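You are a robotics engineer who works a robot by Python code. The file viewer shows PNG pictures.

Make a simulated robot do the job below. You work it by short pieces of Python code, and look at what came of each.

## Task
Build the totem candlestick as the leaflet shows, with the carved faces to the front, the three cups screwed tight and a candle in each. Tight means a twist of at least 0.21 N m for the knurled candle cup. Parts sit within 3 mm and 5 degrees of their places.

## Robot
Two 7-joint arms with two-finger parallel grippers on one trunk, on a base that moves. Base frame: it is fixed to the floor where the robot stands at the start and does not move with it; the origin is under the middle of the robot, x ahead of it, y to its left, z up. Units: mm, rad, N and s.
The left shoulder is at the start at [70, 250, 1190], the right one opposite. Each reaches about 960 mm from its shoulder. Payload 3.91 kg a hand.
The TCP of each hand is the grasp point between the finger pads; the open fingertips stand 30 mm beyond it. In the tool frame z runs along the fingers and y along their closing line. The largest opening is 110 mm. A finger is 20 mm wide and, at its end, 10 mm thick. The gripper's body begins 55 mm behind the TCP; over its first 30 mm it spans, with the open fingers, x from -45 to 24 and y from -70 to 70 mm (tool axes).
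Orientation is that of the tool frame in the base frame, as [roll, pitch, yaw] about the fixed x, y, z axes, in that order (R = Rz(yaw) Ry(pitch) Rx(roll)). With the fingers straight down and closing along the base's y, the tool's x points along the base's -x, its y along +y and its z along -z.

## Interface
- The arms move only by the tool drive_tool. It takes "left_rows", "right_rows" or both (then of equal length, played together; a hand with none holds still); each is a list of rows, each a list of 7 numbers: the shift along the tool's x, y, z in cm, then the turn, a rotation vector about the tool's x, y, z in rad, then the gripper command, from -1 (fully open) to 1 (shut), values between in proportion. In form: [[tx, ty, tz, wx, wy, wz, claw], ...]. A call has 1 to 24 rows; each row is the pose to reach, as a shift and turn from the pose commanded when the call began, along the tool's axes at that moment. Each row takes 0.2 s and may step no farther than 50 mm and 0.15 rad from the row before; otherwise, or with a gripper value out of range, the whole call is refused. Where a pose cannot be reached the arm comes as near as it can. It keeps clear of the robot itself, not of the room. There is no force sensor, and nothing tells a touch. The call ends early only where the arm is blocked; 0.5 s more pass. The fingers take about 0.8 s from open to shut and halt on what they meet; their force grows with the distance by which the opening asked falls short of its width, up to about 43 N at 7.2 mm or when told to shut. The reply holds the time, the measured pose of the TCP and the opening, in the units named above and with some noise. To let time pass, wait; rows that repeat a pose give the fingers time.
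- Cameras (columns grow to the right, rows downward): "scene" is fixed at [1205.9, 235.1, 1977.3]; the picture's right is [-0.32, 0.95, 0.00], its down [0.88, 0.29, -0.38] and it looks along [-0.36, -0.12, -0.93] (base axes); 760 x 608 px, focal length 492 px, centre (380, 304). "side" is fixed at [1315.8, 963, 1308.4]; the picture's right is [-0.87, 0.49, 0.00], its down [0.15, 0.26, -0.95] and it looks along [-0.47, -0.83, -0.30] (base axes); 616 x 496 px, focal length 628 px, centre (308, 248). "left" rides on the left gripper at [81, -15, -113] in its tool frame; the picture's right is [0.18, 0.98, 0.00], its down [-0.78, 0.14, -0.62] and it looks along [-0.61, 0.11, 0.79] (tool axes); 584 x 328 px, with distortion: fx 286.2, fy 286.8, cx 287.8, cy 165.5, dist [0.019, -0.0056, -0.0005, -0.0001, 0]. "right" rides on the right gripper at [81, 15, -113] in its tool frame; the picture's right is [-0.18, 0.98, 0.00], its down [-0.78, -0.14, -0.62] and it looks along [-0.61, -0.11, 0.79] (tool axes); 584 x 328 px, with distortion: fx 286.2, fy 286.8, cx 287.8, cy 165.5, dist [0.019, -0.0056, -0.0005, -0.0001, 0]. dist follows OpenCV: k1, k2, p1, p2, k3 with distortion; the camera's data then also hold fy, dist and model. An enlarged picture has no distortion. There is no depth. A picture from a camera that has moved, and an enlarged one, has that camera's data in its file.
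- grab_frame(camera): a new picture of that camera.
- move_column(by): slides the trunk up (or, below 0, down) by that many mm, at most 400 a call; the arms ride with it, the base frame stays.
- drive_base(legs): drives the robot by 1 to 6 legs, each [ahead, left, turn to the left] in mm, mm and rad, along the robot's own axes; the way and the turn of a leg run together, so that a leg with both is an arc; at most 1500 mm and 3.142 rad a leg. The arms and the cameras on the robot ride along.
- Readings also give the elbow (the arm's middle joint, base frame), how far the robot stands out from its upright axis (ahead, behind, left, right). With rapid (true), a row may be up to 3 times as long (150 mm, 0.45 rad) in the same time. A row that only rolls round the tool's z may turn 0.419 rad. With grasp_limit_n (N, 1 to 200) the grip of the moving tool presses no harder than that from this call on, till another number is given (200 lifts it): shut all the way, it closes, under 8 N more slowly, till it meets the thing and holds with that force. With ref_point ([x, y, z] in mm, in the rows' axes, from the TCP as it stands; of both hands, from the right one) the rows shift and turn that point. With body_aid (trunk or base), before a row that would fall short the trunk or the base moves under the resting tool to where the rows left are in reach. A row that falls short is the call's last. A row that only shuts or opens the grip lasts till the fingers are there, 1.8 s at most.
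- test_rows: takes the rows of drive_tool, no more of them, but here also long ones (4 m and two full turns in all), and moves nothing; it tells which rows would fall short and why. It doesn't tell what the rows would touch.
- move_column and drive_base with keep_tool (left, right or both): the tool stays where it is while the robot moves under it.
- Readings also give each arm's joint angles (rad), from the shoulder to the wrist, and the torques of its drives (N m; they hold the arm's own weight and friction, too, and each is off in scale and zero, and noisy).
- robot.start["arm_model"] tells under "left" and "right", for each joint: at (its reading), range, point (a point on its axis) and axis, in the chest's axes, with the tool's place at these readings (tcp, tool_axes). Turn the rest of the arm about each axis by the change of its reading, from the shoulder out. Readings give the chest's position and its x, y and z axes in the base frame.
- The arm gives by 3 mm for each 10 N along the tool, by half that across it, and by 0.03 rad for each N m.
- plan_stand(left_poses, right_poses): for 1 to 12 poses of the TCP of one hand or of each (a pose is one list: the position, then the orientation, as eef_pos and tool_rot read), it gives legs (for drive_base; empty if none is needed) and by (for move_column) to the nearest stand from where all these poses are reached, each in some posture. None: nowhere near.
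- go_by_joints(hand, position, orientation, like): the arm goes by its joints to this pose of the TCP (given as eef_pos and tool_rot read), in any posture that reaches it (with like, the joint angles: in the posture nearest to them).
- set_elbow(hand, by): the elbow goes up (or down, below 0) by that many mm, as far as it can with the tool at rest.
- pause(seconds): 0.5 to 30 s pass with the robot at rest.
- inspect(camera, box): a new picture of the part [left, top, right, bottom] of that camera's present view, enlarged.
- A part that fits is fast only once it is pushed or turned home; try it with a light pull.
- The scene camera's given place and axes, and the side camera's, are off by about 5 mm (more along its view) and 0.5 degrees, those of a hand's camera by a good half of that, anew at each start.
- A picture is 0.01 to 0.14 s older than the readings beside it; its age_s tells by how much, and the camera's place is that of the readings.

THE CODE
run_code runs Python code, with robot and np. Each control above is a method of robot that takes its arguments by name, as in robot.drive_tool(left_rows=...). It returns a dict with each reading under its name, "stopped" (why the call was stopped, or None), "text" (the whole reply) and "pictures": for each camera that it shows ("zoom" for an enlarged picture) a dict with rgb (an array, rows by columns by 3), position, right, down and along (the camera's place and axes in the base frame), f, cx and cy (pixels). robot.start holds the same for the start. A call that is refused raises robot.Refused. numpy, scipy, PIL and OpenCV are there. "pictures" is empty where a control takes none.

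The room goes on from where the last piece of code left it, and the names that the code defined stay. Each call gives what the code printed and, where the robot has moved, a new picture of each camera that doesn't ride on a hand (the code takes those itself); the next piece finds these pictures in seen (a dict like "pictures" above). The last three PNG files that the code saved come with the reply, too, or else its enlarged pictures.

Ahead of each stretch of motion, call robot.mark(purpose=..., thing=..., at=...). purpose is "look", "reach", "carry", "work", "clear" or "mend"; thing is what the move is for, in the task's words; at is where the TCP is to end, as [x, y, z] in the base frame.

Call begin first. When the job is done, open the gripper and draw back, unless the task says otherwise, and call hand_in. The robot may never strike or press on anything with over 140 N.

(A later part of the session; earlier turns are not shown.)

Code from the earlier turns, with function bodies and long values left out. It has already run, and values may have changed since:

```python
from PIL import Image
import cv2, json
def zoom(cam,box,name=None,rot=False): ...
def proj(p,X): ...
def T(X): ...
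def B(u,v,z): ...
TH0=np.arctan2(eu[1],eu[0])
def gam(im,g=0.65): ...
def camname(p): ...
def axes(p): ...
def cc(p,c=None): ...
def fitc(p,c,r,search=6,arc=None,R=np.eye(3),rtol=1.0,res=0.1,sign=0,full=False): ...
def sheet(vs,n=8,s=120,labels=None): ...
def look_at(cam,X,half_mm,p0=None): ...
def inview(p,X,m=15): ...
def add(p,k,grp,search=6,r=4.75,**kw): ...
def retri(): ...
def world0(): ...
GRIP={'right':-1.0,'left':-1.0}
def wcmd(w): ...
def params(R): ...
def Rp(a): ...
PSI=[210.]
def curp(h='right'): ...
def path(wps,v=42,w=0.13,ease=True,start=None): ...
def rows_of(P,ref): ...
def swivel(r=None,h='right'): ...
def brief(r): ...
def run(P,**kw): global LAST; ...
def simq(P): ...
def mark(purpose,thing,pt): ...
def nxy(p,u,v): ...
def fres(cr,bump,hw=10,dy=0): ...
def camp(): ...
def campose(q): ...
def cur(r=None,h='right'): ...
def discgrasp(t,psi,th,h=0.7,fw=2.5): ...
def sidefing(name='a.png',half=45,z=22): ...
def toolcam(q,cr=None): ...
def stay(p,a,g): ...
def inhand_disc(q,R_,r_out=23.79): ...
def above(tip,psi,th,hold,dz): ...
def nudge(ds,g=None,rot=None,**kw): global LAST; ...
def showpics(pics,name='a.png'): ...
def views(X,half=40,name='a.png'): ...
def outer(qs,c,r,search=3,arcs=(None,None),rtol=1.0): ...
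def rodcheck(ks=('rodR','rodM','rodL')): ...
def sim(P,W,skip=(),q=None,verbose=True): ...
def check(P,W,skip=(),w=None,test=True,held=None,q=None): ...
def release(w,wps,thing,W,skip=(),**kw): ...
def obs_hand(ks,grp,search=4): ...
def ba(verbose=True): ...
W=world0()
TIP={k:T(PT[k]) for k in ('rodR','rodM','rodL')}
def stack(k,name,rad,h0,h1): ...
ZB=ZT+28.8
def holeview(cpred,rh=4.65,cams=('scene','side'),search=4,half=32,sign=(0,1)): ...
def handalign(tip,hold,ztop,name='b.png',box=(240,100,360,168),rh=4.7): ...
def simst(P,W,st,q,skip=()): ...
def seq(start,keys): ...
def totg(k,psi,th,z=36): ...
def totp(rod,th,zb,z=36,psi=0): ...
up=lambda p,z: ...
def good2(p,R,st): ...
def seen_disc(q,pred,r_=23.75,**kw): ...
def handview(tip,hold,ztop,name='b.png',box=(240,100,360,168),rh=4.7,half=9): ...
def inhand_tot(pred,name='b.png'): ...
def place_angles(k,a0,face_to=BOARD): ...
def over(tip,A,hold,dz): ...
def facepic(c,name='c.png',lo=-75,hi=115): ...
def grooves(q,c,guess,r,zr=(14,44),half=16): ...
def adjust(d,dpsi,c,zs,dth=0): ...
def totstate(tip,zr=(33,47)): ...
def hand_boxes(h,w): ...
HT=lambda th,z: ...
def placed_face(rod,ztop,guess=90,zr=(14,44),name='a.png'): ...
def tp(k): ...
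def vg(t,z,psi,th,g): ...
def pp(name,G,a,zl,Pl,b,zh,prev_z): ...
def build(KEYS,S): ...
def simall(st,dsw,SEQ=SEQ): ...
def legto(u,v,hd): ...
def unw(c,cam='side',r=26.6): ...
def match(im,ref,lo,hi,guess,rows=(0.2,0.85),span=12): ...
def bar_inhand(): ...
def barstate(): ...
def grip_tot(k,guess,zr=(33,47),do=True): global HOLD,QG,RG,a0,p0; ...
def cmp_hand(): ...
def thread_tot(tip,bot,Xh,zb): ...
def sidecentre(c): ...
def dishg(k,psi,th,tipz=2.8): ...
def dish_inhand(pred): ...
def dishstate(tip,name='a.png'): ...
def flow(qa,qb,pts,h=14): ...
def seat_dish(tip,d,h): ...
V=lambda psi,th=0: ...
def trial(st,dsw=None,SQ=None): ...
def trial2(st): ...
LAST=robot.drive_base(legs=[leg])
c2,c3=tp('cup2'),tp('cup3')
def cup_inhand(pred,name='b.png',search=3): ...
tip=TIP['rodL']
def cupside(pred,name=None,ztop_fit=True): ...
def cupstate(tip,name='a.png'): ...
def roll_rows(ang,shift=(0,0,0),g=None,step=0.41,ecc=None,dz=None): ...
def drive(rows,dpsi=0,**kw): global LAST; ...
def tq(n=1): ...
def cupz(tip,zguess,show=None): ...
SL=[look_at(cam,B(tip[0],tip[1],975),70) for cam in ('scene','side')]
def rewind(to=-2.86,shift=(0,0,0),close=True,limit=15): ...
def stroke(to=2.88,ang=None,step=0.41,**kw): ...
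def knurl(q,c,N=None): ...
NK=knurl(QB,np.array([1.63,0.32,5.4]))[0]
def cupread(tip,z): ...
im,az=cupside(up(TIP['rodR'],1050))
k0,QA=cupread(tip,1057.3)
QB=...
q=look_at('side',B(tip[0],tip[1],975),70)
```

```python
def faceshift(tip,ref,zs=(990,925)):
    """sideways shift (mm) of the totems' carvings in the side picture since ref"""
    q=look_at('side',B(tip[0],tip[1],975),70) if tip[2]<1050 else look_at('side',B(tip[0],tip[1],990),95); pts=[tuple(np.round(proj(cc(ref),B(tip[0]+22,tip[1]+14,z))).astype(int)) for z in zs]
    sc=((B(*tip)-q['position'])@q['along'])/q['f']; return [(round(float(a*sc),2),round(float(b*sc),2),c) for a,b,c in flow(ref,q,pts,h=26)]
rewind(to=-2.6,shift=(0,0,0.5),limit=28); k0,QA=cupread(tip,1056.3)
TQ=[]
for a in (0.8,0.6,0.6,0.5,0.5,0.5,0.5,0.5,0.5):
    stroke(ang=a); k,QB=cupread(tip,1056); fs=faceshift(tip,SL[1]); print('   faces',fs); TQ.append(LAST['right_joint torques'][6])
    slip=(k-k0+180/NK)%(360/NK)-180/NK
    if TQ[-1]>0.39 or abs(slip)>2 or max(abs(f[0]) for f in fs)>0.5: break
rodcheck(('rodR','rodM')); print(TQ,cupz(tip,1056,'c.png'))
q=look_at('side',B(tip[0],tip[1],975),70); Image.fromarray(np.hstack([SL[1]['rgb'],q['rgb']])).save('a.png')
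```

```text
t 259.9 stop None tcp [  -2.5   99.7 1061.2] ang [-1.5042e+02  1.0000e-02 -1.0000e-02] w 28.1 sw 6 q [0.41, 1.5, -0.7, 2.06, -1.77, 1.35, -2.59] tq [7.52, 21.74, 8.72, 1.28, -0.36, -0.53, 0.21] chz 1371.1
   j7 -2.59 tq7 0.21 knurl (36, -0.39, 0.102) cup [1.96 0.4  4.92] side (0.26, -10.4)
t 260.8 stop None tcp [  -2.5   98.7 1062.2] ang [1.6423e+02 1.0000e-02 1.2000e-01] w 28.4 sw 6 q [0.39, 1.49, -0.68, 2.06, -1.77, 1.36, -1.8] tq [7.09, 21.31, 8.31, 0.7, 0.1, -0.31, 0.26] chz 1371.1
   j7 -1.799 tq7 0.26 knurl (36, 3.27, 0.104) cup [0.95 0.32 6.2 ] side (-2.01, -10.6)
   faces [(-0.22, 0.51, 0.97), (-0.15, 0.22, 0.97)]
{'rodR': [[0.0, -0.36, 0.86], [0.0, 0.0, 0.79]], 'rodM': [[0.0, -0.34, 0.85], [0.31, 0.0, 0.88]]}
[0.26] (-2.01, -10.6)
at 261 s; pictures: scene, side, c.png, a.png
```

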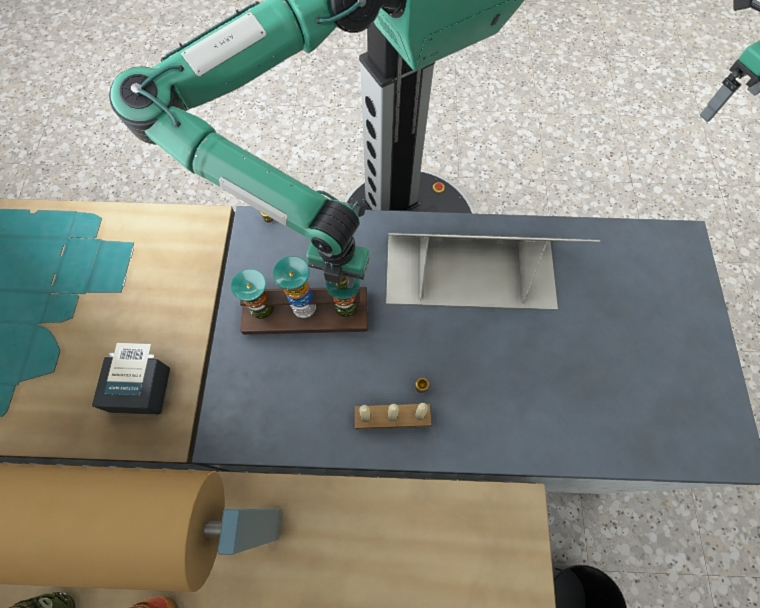

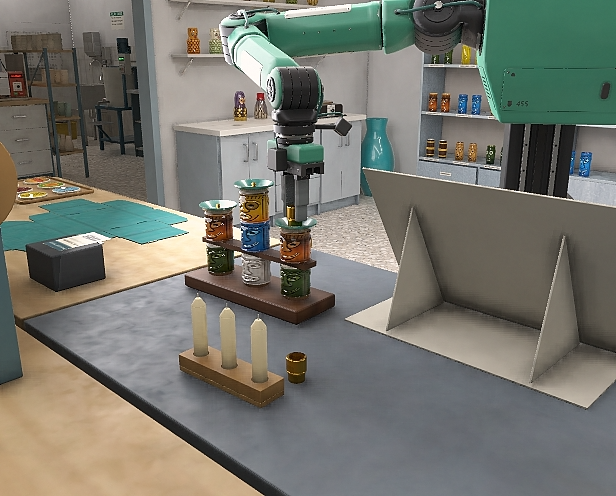

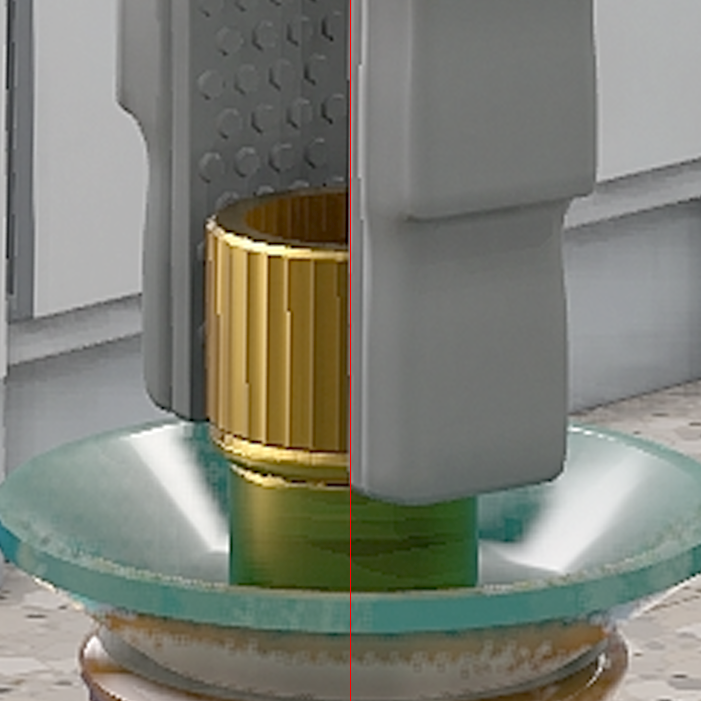

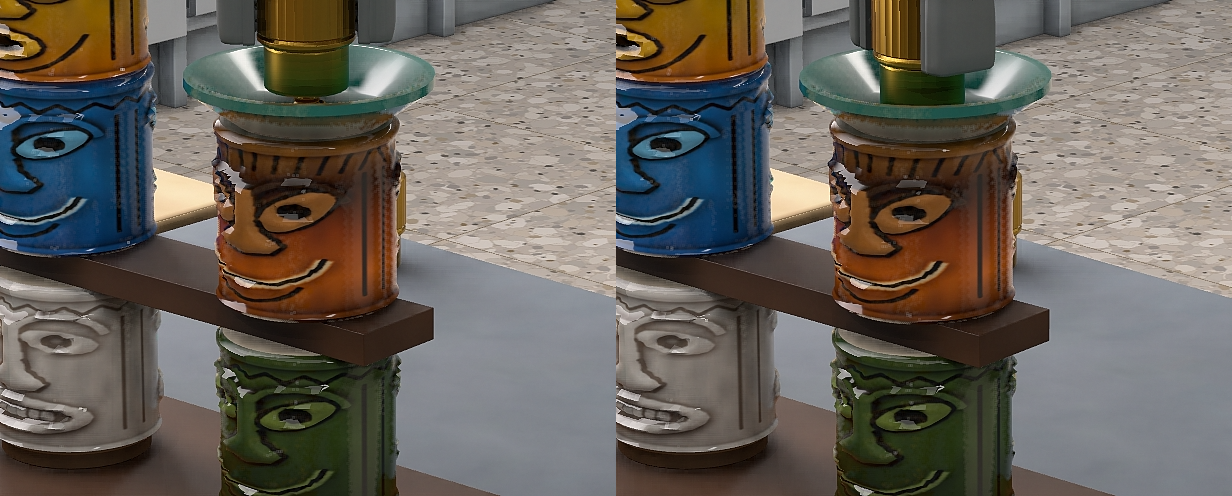

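```python
kp=k
for a in (0.5,0.5,0.5,0.55):
    stroke(ang=a); k,QB=cupread(tip,1056); fs=faceshift(tip,SL[1]); print('   faces',fs); TQ.append(LAST['right_joint torques'][6])
    if TQ[-1]>0.39 or max(abs(f[0]) for f in fs)>0.55: break
rodcheck(('rodR','rodM')); print(TQ,cupz(tip,1056,'c.png'))
q=look_at('side',B(tip[0],tip[1],975),70); Image.fromarray(np.hstack([SL[1]['rgb'],q['rgb']])).save('a.png')
```

```text
t 261.7 stop None tcp [  -1.8   98.8 1061.6] ang [ 1.3551e+02 -1.0000e-01  6.0000e-02] w 28.8 sw 7 q [0.49, 1.5, -0.78, 2.06, -1.77, 1.34, -1.3] tq [7.28, 19.99, 8.76, 1.13, -0.23, -0.16, 0.33] chz 1369.8
   j7 -1.295 tq7 0.33 knurl (36, -1.63, 0.107) cup [2.28 0.26 5.57] side (-3.33, -10.59)
   faces [(-0.29, 0.44, 0.97), (-0.15, 0.22, 0.97)]
t 262.4 stop None tcp [  -2.8   98.9 1061.9] ang [ 1.072e+02 -1.000e-01 -5.000e-02] w 27.9 sw 6 q [0.48, 1.5, -0.77, 2.06, -1.77, 1.35, -0.8] tq [7.88, 19.86, 9.17, 1.23, -0.43, -0.94, 0.42] chz 1369.8
   j7 -0.799 tq7 0.42 knurl (36, -1.2, 0.105) cup [1.58 0.3  5.9 ] side (3.6, -10.38)
   faces [(-0.37, 0.44, 0.97), (-0.15, 0.22, 0.97)]
{'rodR': [[0.0, -0.36, 0.85], [0.0, 0.0, 0.79]], 'rodM': [[0.0, -0.34, 0.87], [0.31, 0.0, 0.89]]}
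[0.26, 0.33, 0.42] (3.52, -10.39)
at 262 s; pictures: scene, side, c.png, a.png
```

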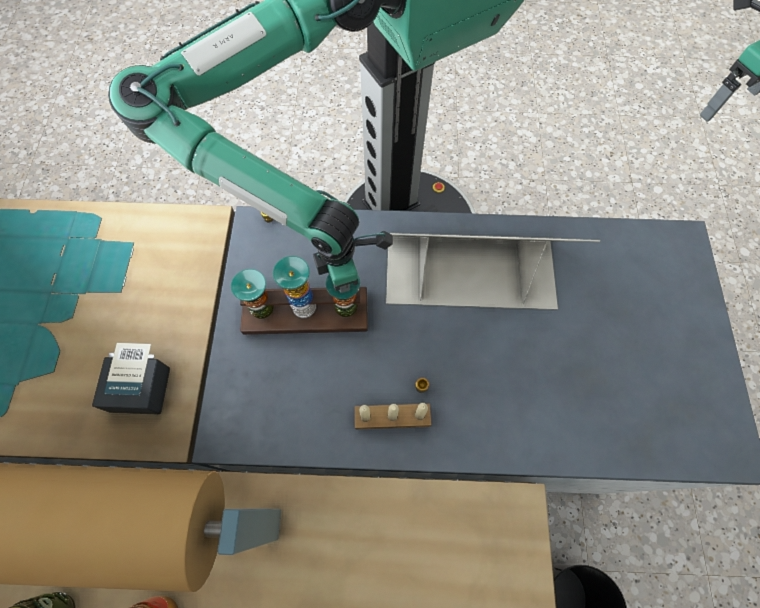

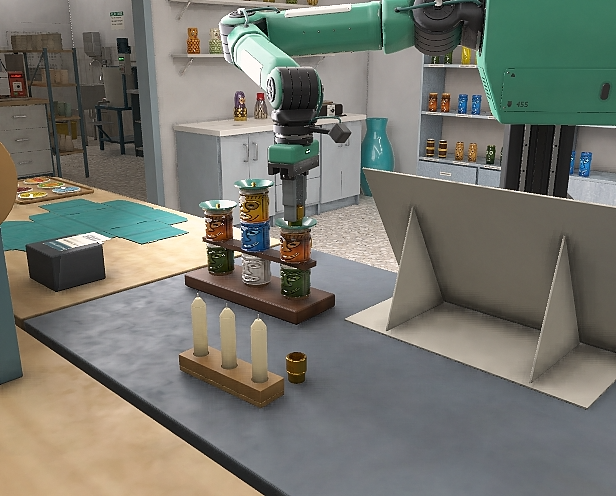

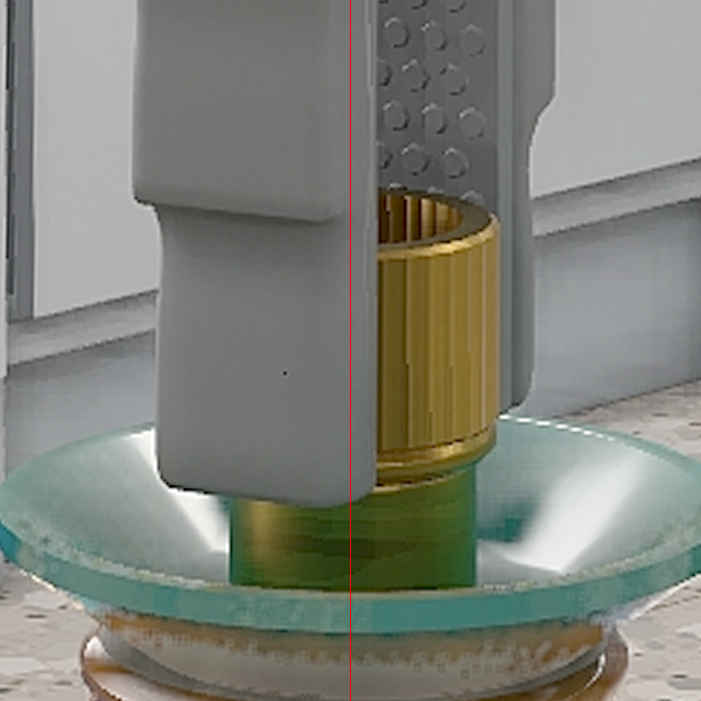

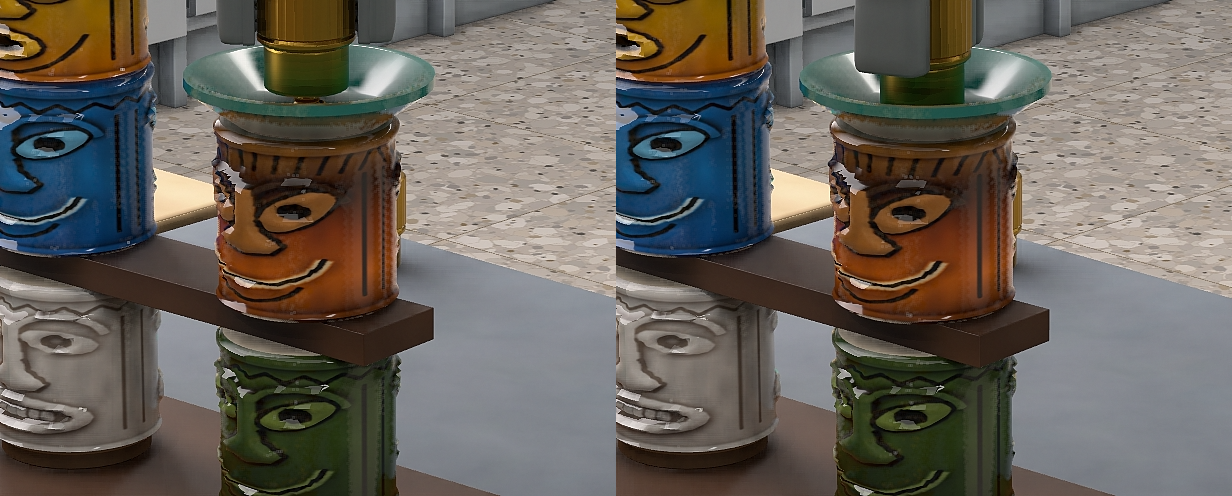

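```python
o=[]
for i in range(3):
    LAST=robot.pause(seconds=0.5); o.append(LAST['right_joint torques'][6]); k,QB=cupread(tip,1056)
print(o)
def facenow(rod,ztop,zr=(14,44),c=None):
    c=up(TIP[rod],ztop) if c is None else c; qs=look_at('side',B(*c)-[0,0,27],36); g=grooves(qs,c,90,26.2,zr=zr,half=17); return g,round(np.mean(g)-90,1)
print('brownL',facenow('rodL',ZB+126,(25,44)),'greenL',facenow('rodL',ZB+61,(20,44)))
```

```text
j7 -0.799 tq7 0.23 knurl (36, -1.21, 0.107) cup [1.58 0.26 5.9 ] side (3.7, -10.39)
   j7 -0.799 tq7 0.3 knurl (36, -1.23, 0.107) cup [1.59 0.26 5.9 ] side (3.17, -10.31)
   j7 -0.799 tq7 0.27 knurl (36, -1.24, 0.106) cup [1.59 0.26 5.9 ] side (3.69, -10.46)
[0.23, 0.3, 0.27]
brownL ((np.float64(81.2), np.float64(100.4)), np.float64(0.8)) greenL ((np.float64(81.0), np.float64(100.0)), np.float64(0.5))
at 264 s; pictures: scene, side, 1045_zoom.png, 1046_zoom.png, 1047_zoom.png
```

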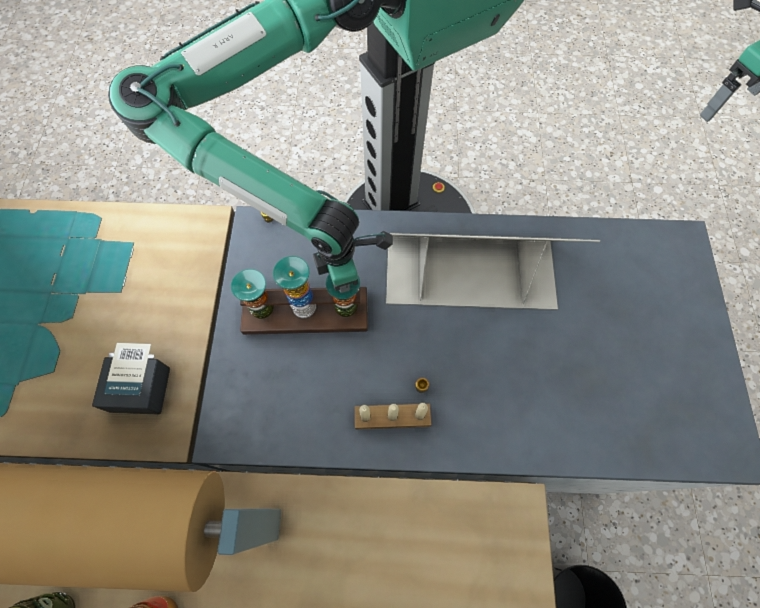

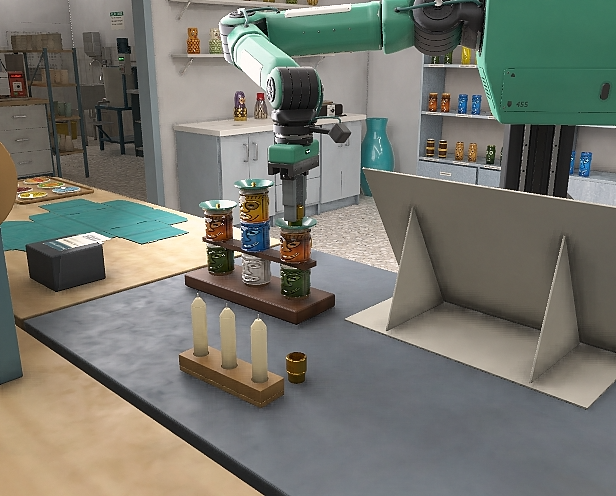

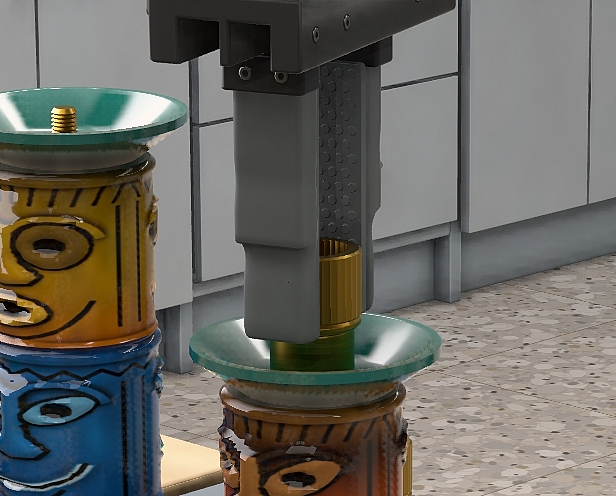

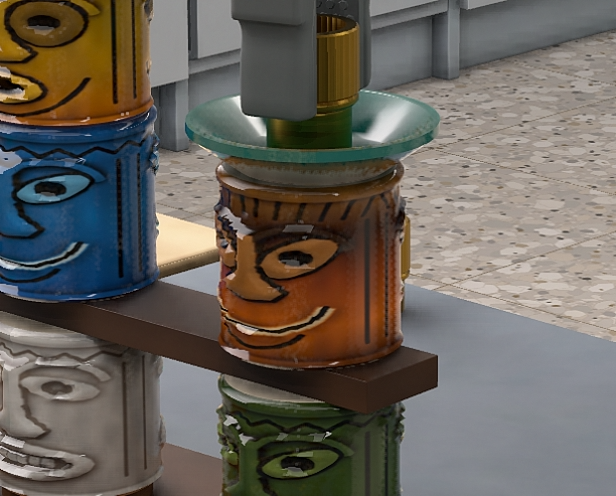

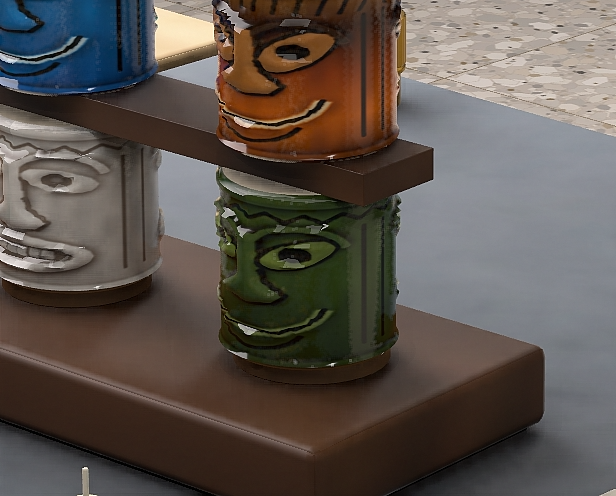

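```python
for a in (0.57,0.57):
    drive(roll_rows(a,step=0.2),-np.degrees(a),grasp_limit_n=200); k,QB=cupread(tip,1056); fs=faceshift(tip,SL[1]); print('   faces',fs); TQ.append(LAST['right_joint torques'][6])
    if TQ[-1]>0.6 or max(abs(f[0]) for f in fs)>0.8: break
LAST=robot.pause(seconds=0.5); k,QB=cupread(tip,1056)
rodcheck(('rodR','rodM')); print(TQ,cupz(tip,1056,'c.png'))
q=look_at('side',B(tip[0],tip[1],975),70); Image.fromarray(np.hstack([SL[1]['rgb'],q['rgb']])).save('a.png')
```

```text
t 265.0 stop None tcp [  -2.8  100.  1062.9] ang [75.11  0.37  0.12] w 27.3 sw 7 q [0.46, 1.5, -0.75, 2.06, -1.76, 1.34, -0.24] tq [7.5, 22.11, 8.65, -0.11, -0.32, 0.57, 0.74] chz 1369.1
   j7 -0.244 tq7 0.74 knurl (36, -3.05, 0.102) cup [-0.55  0.15  6.86] side (0.05, -10.56)
   faces [(-0.37, 0.51, 0.97), (-0.15, 0.22, 0.97)]
   j7 -0.243 tq7 0.78 knurl (36, -3.13, 0.102) cup [-0.54  0.19  6.86] side (-0.19, -10.55)
{'rodR': [[0.0, -0.36, 0.85], [0.0, 0.0, 0.78]], 'rodM': [[0.0, -0.34, 0.87], [0.31, 0.0, 0.89]]}
[0.26, 0.33, 0.42, 0.74] (-0.21, -10.55)
at 265 s; pictures: scene, side, c.png, a.png
```

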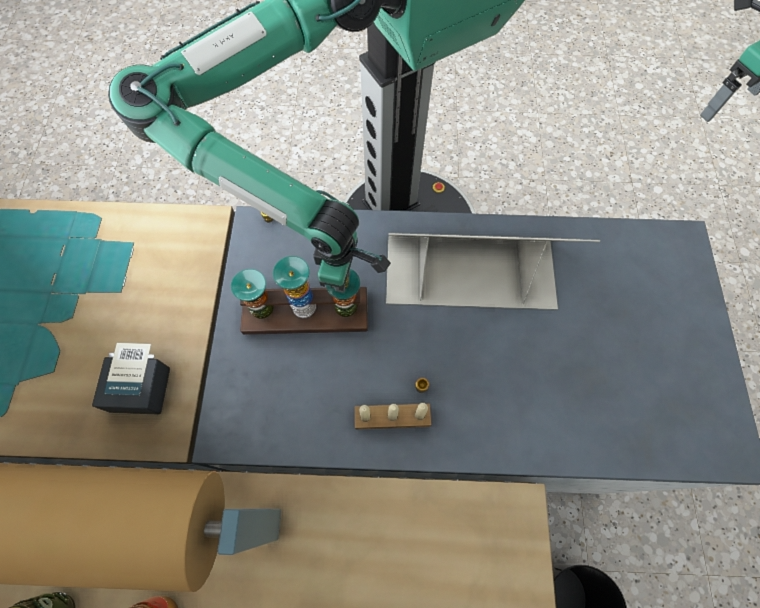

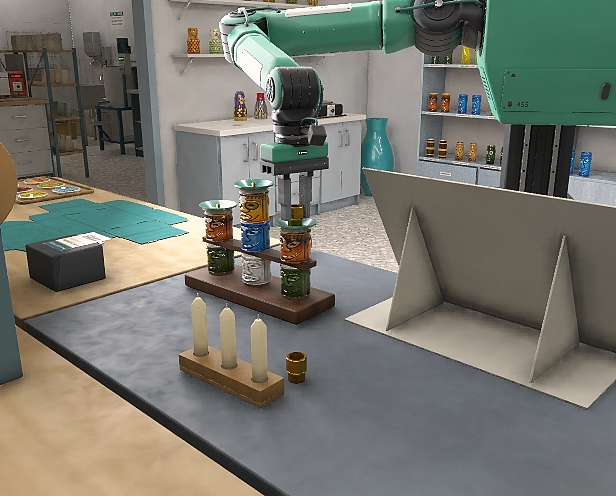

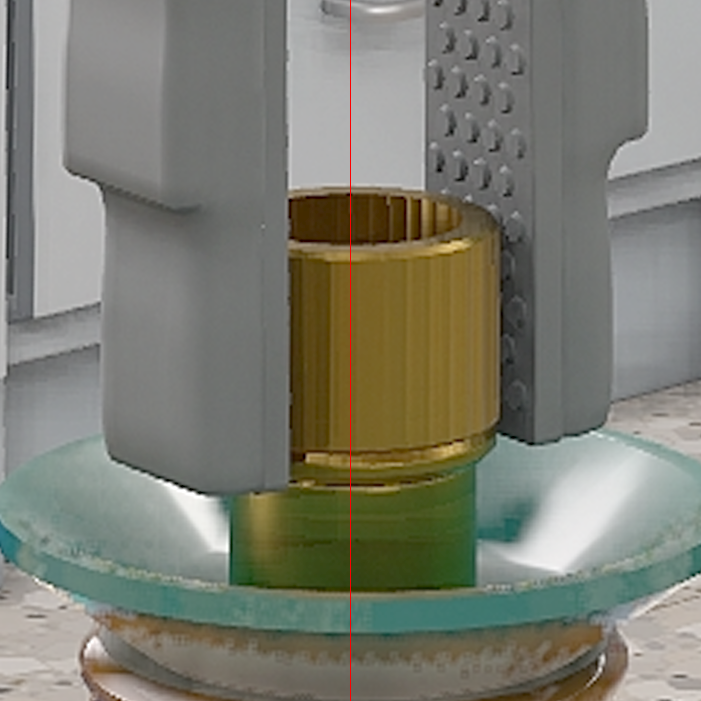

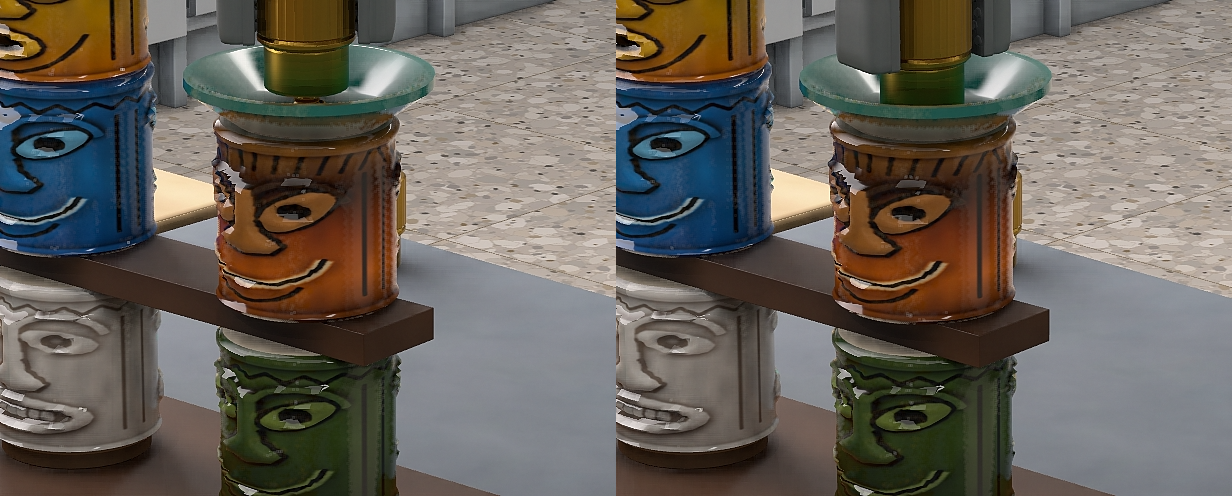

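```python
W['cupL']=('c',TIP['rodL'][0],TIP['rodL'][1],15,1019,1056.5)
p0,a0=curp(); print(a0,PSI); a0[0]=(a0[0]+180)%360-180; PSI[0]=a0[0]
g44=wcmd(44); Ag=(30,0,0); G=up(c3,904.0)+Rp(Ag)@np.array([-0.8,0,0])
wps=[(p0+[3,3,24],(a0[0]-2,0,0),g44),(np.array([45,143,1100]),(60,0,0),g44),(np.array([125,215,1045]),(40,0,0),g44),(G+[-10,-8,75],Ag,g44),(G+[0,0,28],Ag,g44),(G,Ag,g44)]
g0=GRIP['right']; GRIP['right']=g44; P=path(wps); GRIP['right']=g0
q=check(P,W,skip=('cup3',))
```

```text
[75.06437867  0.34514947  0.08580886] [np.float64(74.09634109324183)]
11 rows; hand clearance 5.7 cupL at row 0; [5, 12, 41, 61, 91, 96, 69, 52, 36, 18, 18]
arm clearance (np.float64(23.7), 'cupL', 10) joint margin (np.float64(0.32), 6, 4) max step 0.14 err 0.0001 min q6 1.40 end q [0.79, 0.66, -0.83, 1.06, -2.17, 1.44, 0.21] elbow [ -95.   39. 1152.]
every row is in reach
at 265 s; pictures: scene, side
```

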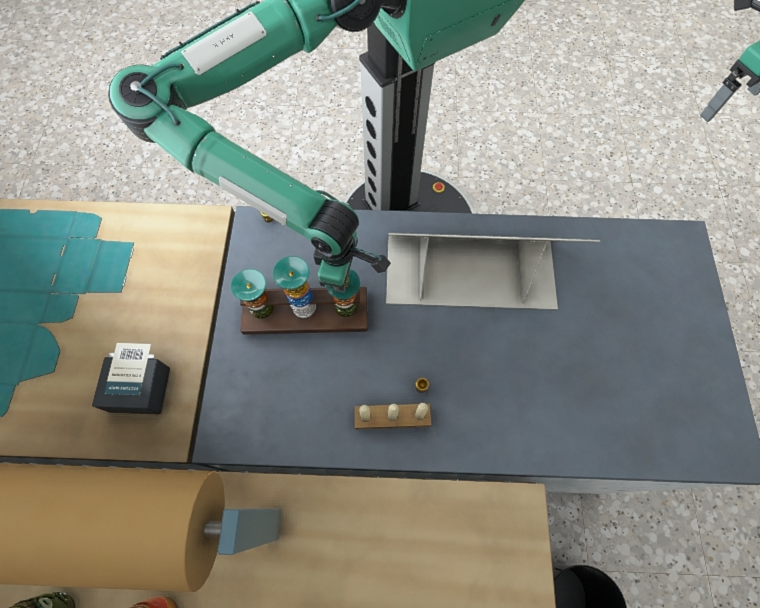

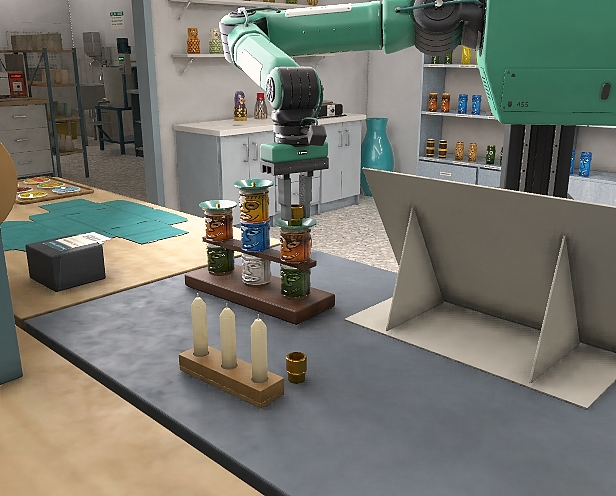

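```python
mark('clear','candle cup',p0+[0,0,36])
run([(p0,Rp(a0),g44,a0[0]),(p0+[1,1,14],Rp((a0[0]-3,0.2,0)),g44,a0[0]-3),(p0+[6,6,36],Rp((a0[0]-8,0,0)),g44,a0[0]-8)])
print(T(LAST['right_elbow']))
LAST=robot.set_elbow(hand='right',by=25); brief(LAST); print(T(LAST['right_elbow']))
wps=[(np.array([55,150,1100]),(55,0,0),g44),(np.array([125,215,1045]),(40,0,0),g44),(G+[-10,-8,75],Ag,g44),(G+[0,0,28],Ag,g44),(G,Ag,g44)]
P=path(wps); q=check(P,W,skip=('cup3',)); print(cupz(tip,1056,'c.png'),faceshift(tip,SL[1]))
```

```text
t 266.9 stop None tcp [   4.   106.  1097.4] ang [65.73  0.14 -0.09] w 43.6 sw 3 q [0.52, 1.5, -0.7, 2.07, -1.72, 1.43, -0.08] tq [7.15, 20.54, 8.36, 1.05, -0.25, -0.22, 0.01] chz 1369.0
[-194.49099679 -207.64080082 1341.        ]
t 268.8 stop None tcp [   3.9  105.8 1097. ] ang [65.87  0.15 -0.16] w 43.6 sw 6 q [0.87, 1.51, -1.1, 2.06, -1.72, 1.38, -0.08] tq [7.43, 15.98, 8.86, 1.25, 0.02, 0.03, 0.09] chz 1381.5
[-190.25926567 -204.50034677 1362.3       ]
10 rows; hand clearance 13.7 cupL at row 0; [13, 44, 67, 94, 94, 69, 52, 36, 18, 18]
arm clearance (np.float64(50.9), 'dishM', 9) joint margin (np.float64(0.48), 6, 2) max step 0.14 err 0.0000 min q6 1.31 end q [0.92, 0.71, -1.15, 1.03, -1.97, 1.31, 0.26] elbow [ -76.   33. 1199.]
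every row is in reach
(0.3, -10.57) [(-0.37, 0.44, 0.97), (-0.15, 0.22, 0.96)]
at 269 s; pictures: scene, side, c.png
```

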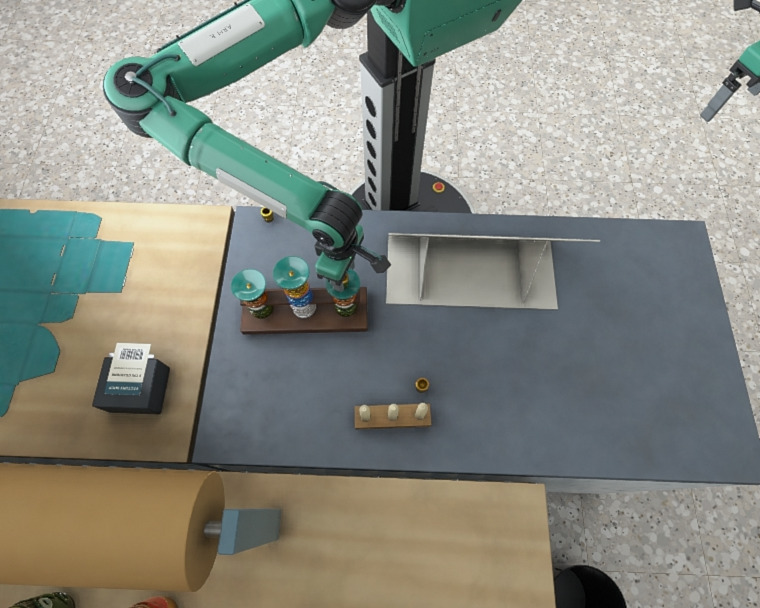

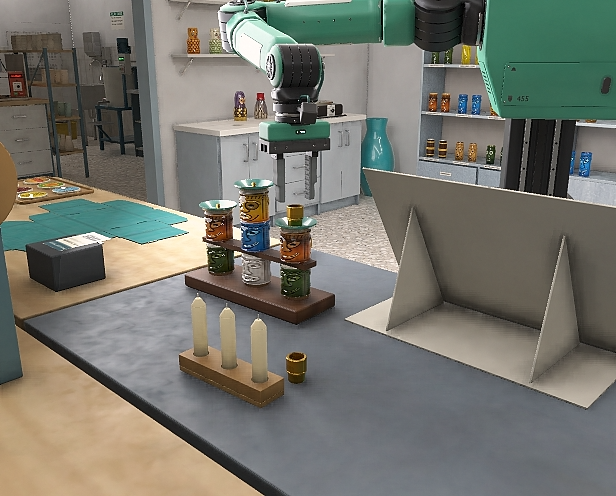

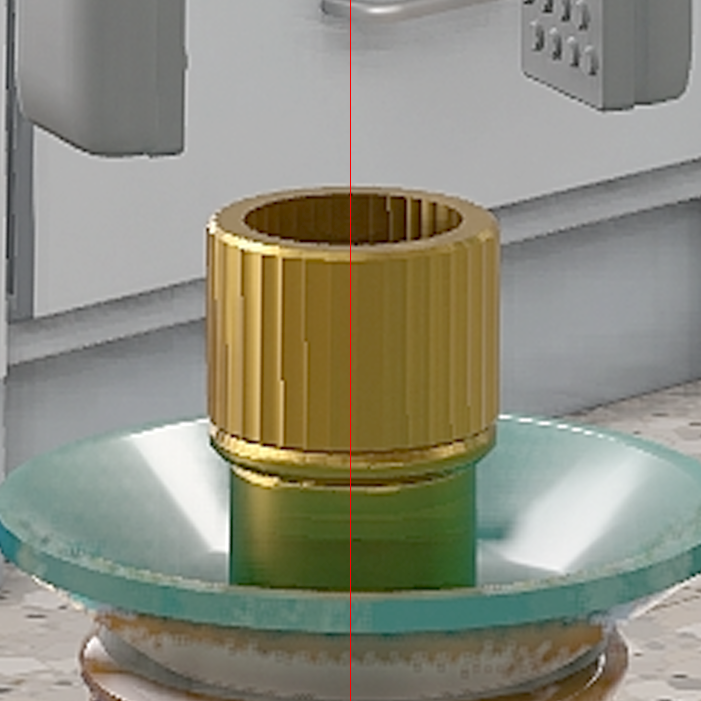

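```python
mark('reach','candle cup',G); run(P); print(T(LAST['right_elbow']))
h1,h2,q=cup_inhand(c3); views(c3-[0,0,10],45,'a.png')
```

```text
t 271.2 stop None tcp [186.4 271.  903.2] ang [30.13 -0.29 -0.26] w 43.6 sw -12 q [0.91, 0.73, -1.13, 1.06, -1.98, 1.32, 0.27] tq [17.0, 10.53, 6.86, 3.52, -0.24, -0.25, 0.11] chz 1380.7
[ -77.43669286   22.91110208 1198.3       ]
cup top in tool [3.35 0.82 5.16] scaled [3.36 0.83 5.14] r 10.89 e 0.066
at 271 s; pictures: scene, side, b.png, a.png
```

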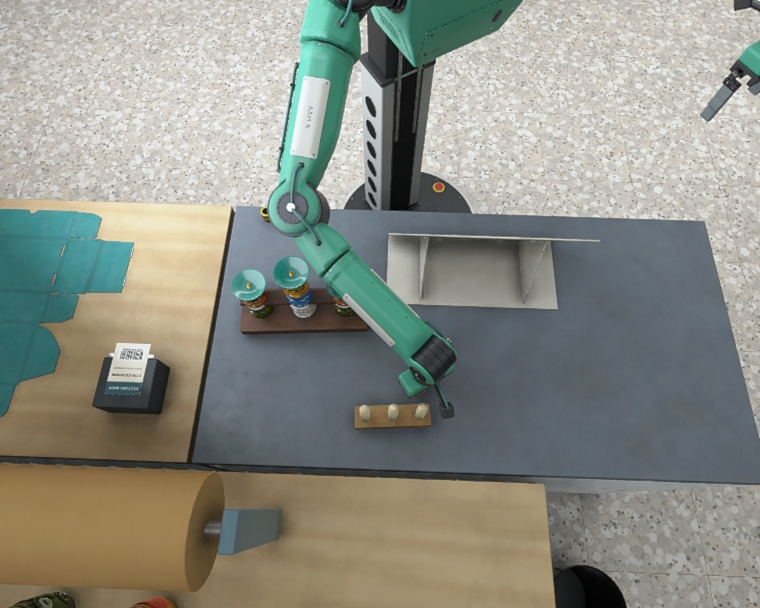

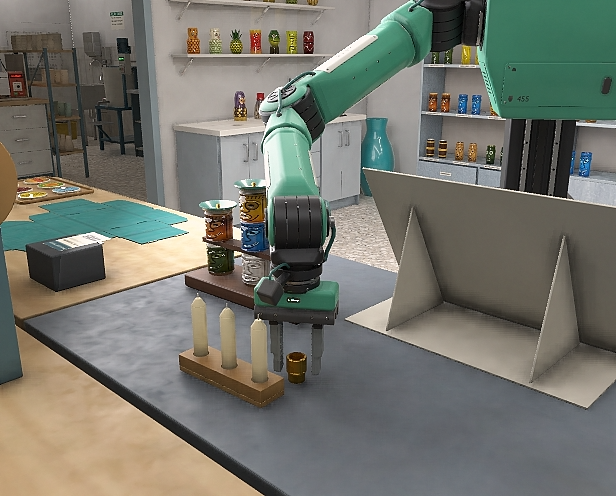

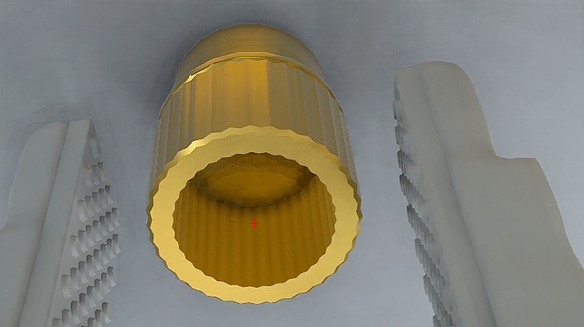

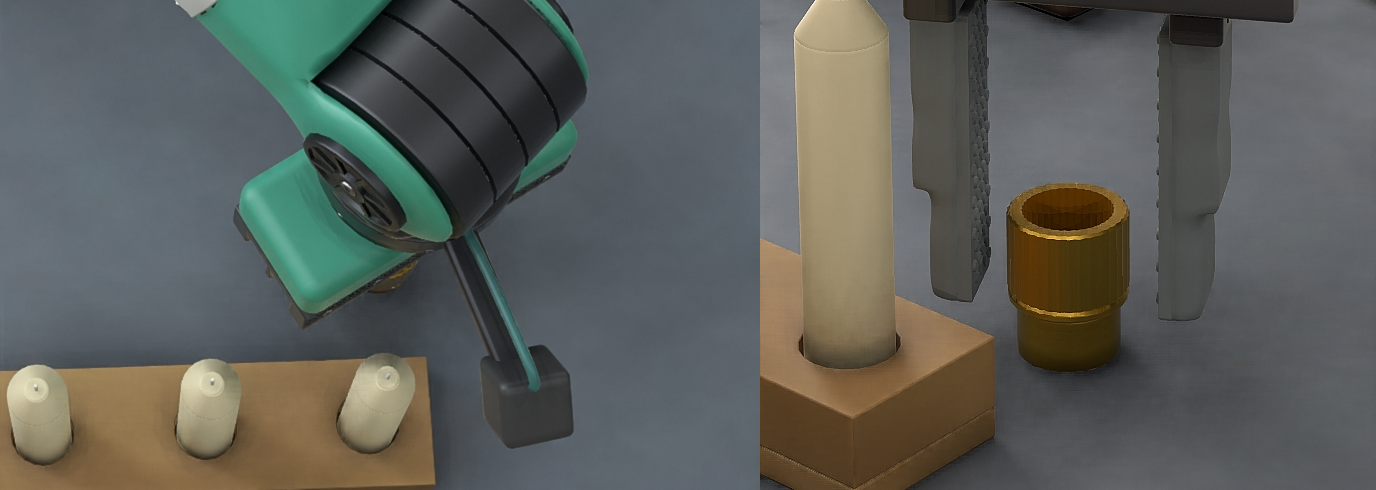

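```python
p0,R0=cur(); d=R0@np.array([1.6,0.5,-0.6])
nudge([d,d],g=[wcmd(38),1.0],grasp_limit_n=25)
h1,h2,QG=cup_inhand(c3); HOLD=(h1+h2)/2; p0,a0=curp(); RG=Rp(a0)
HT_=HOLD-[1.5,0.3,-0.3]     # true place in the hand
W.pop('cup3',None); tip=TIP['rodM']
def planM(psiE):
    A=(psiE,0,0); H=over(tip,A,HT_,37+5.0); z0=(a0[0],a0[1],a0[2])
    P1=path([(p0+[-2,-1,30],(a0[0],0,0),None),(np.array([168,250,975]),(a0[0]+3,0,0),None)],v=40,ease=False)
    st=(P1[-1][0],np.array([a0[0]+3,0,0]))
    P2=path([(np.array([115,165,1095]),(a0[0]+0.45*(psiE-a0[0]),0,0),None),(np.array([50,65,H[2]+12]),(a0[0]+0.82*(psiE-a0[0]),0,0),None),(H+[10,13,4],(psiE-6,0,0),None),(H,A,None)],v=40,w=0.36,start=st)
    return P1+P2,H
P,H=planM(205); q=check(P,W,held=(HT_,14.5,-37,0),w=28)
```

```text
t 272.5 stop None tcp [187.9 271.1 903.8] ang [ 3.012e+01 -3.000e-02 -4.600e-01] w 27.7 sw -13 q [0.91, 0.72, -1.13, 1.06, -1.99, 1.32, 0.27] tq [17.34, 9.23, 6.81, 3.23, -0.14, -0.27, 0.05] chz 1380.7
cup top in tool [1.01 0.35 5.79] scaled [0.88 0.33 5.98] r 10.87 e 0.057
14 rows; hand clearance 18.1 dishM at row 13; [21, 36, 52, 58, 69, 89, 89, 76, 67, 65, 38, 27, 21, 18]
held clearance (np.float64(4.946750450571926), 'dishM') [31, 43, 62, 69, 79, 94, 99, 78, 67, 60, 39, 14, 8, 4]
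arm clearance (np.float64(57.9), 'dishM', 0) joint margin (np.float64(0.23), 7, 13) max step 0.34 err 0.0000 min q6 1.30 end q [0.93, 1.77, -1.19, 2.03, -1.57, 1.3, -2.77] elbow [-263. -244. 1424.]
every row is in reach
at 273 s; pictures: scene, side, b.png
```

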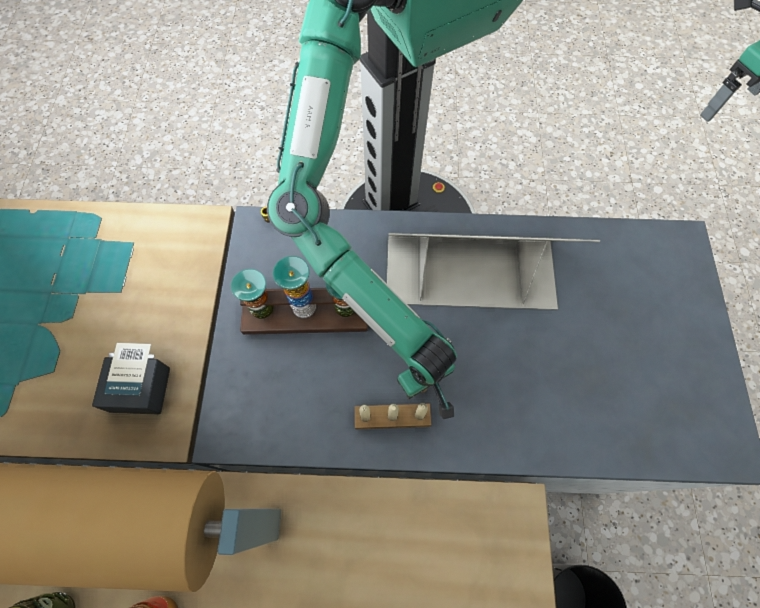

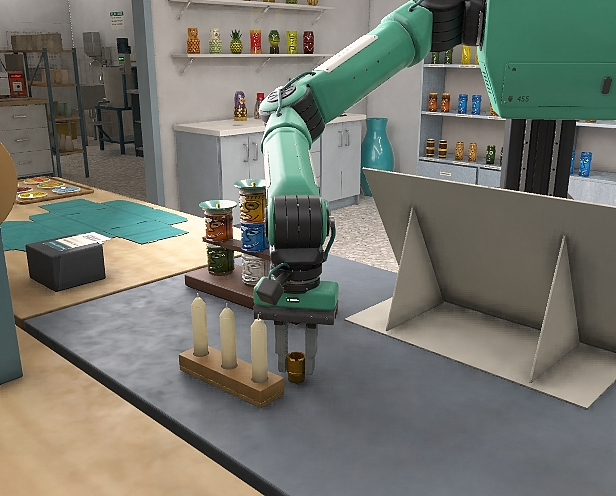

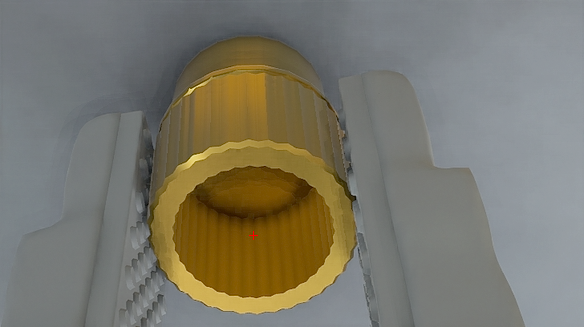

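```python
mark('carry','candle cup',H-[0,0,10])
try:
    run(P)
    X,pred=cupstate(tip); p1,R1=cur(); print('pose pred',(p1+R1@HT_-tip).round(2),'side',cupz(tip,X[2],'c.png'))
except robot.Refused as e: print('refused',e)
```

```text
refused row 4 steps farther than a row can; nothing moved
at 273 s; pictures: scene, side
```

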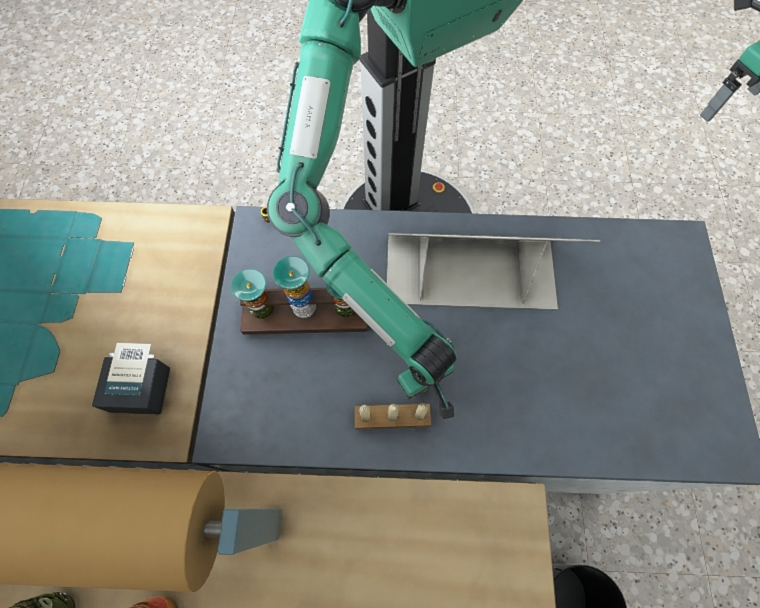

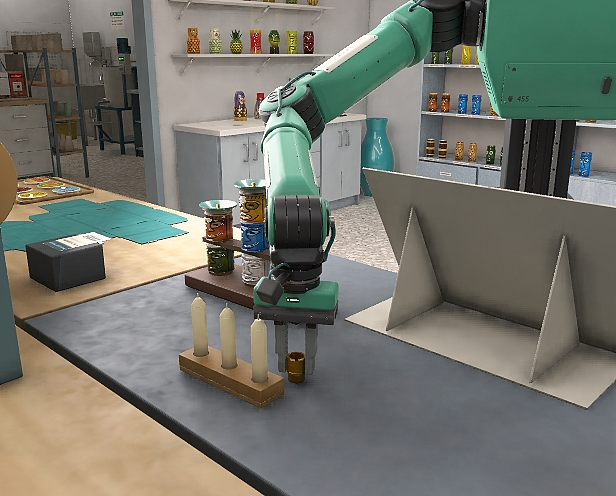

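```python
psiE=205; A=(psiE,0,0); H=over(tip,A,HT_,37+5.0); f=lambda x:(a0[0]+x*(psiE-a0[0]),0,0)
P=path([(p0+[-2,-1,30],f(0.0),None),(np.array([168,250,975]),f(0.06),None),(np.array([118,168,1090]),f(0.40),None),(np.array([55,72,H[2]+12]),f(0.76),None),(H+[10,13,5],f(0.95),None),(H,A,None)],v=40,w=0.143)
q=check(P,W,held=(HT_,14.5,-37,0),w=28,test=False)
def cupstate2(tip,dishc,name='a.png'):
    """held cup against the rod: side camera (lateral, height), hand camera (against the dish's rim), scene camera (foot)"""
    p0,R0=cur(); pred=p0+R0@HT_; lat,bz=cupz(tip,pred[2],'c.png'); top=tip[2]+37+bz
    h1,h2,q=cup_inhand(p0+R0@HOLD,None); hc=(h1+h2)/2
    q=zoom('right',[180,35,410,164]); tc=toolcam(q); c=hc+R0.T@(dishc-up(tip,top))
    f=fitc(tc,c,37,3.5,R=R0.T,rtol=0.8); d=R0@(hc-f['X'])+dishc-tip
    im=gam(q['rgb']).copy()
    for a in np.linspace(0,2*np.pi,72): cv2.circle(im,tuple(np.round(proj(tc,f['X']+R0.T@[f['r']*np.cos(a),f['r']*np.sin(a),0])).astype(int)),1,(255,0,0))
    Image.fromarray(im).save('b.png')
    qs=look_at('scene',B(*up(tip,top-20)),25); cp=T(cc(qs)['position']); az=np.arctan2(cp[1]-tip[1],cp[0]-tip[0])+TH0
    fs=fitc(cc(qs),B(*up(pred,top-37)),12.2,3,rtol=0.3,arc=lambda a:np.cos(a-az)>0.1)
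    Image.fromarray(np.hstack([cv2.resize(gam(qs['rgb'][200:410,270:490]),(513,490),interpolation=cv2.INTER_CUBIC),cv2.resize(gam(fs['vis']),(490,490))])).save(name)
    cs=T(cc(look_at('side',B(*tip),25))['position']); n=(cs-tip)[:2]/np.linalg.norm((cs-tip)[:2]); t_=np.array([-n[1],n[0]])
    for nm,x in (('pose',pred-tip),('hand',d),('scene foot',T(fs['X'])-tip)): print(nm,x[:2].round(2),'along side view %.2f lateral %.2f'%(x[:2]@n,x[:2]@t_))
    print('side lateral',lat,'bottom-tip',bz,'r dish',round(f['r'],2),round(f['e'],2),'r foot',round(fs['r'],2),'n',n.round(2)); return n,t_,lat,bz
```

```text
24 rows; hand clearance 18.1 dishM at row 23; [20, 38, 55, 63, 70, 79, 90, 100, 90, 81, 76, 73, 71, 66, 65, 66, 54, 41, 32, 28, 26, 23, 19, 18]
held clearance (np.float64(4.946750450571699), 'dishM') [31, 48, 65, 77, 82, 87, 96, 106, 99, 89, 80, 74, 69, 68, 65, 61, 59, 44, 29, 16, 13, 10, 6, 4]
arm clearance (np.float64(56.0), 'dishM', 0) joint margin (np.float64(0.23), 7, 23) max step 0.16 err 0.0000 min q6 1.29 end q [0.93, 1.77, -1.19, 2.03, -1.57, 1.29, -2.77] elbow [-263. -244. 1424.]
at 273 s; pictures: none, as the robot has not moved
```

```python
mark('carry','candle cup',H-[0,0,10]); run(P)
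DM=np.array([tip[0]+0.14,tip[1]-0.45,1084.7]); n,t_,lat,bz=cupstate2(tip,DM)
```

```text
t 277.8 stop None tcp [  -1.2   -1.4 1133.7] ang [-155.16    0.32   -0.24] w 27.7 sw 15 q [0.87, 1.79, -1.12, 2.04, -1.54, 1.3, -2.78] tq [4.87, 17.6, 9.1, -0.27, 0.03, 0.06, 0.09] chz 1375.7
cup top in tool [0.91 0.33 5.88] scaled [0.67 0.3  6.22] r 10.86 e 0.06
pose [ 1.16 -1.2 ] along side view -0.05 lateral -1.67
hand [ 2.9  -0.54] along side view 1.64 lateral -2.45
scene foot [-0.04 -1.12] along side view -0.84 lateral -0.75
side lateral -1.12 bottom-tip 5.87 r dish 36.7 0.16 r foot 12.29 n [0.7  0.72]
at 278 s; pictures: scene, side, c.png, b.png, a.png
```

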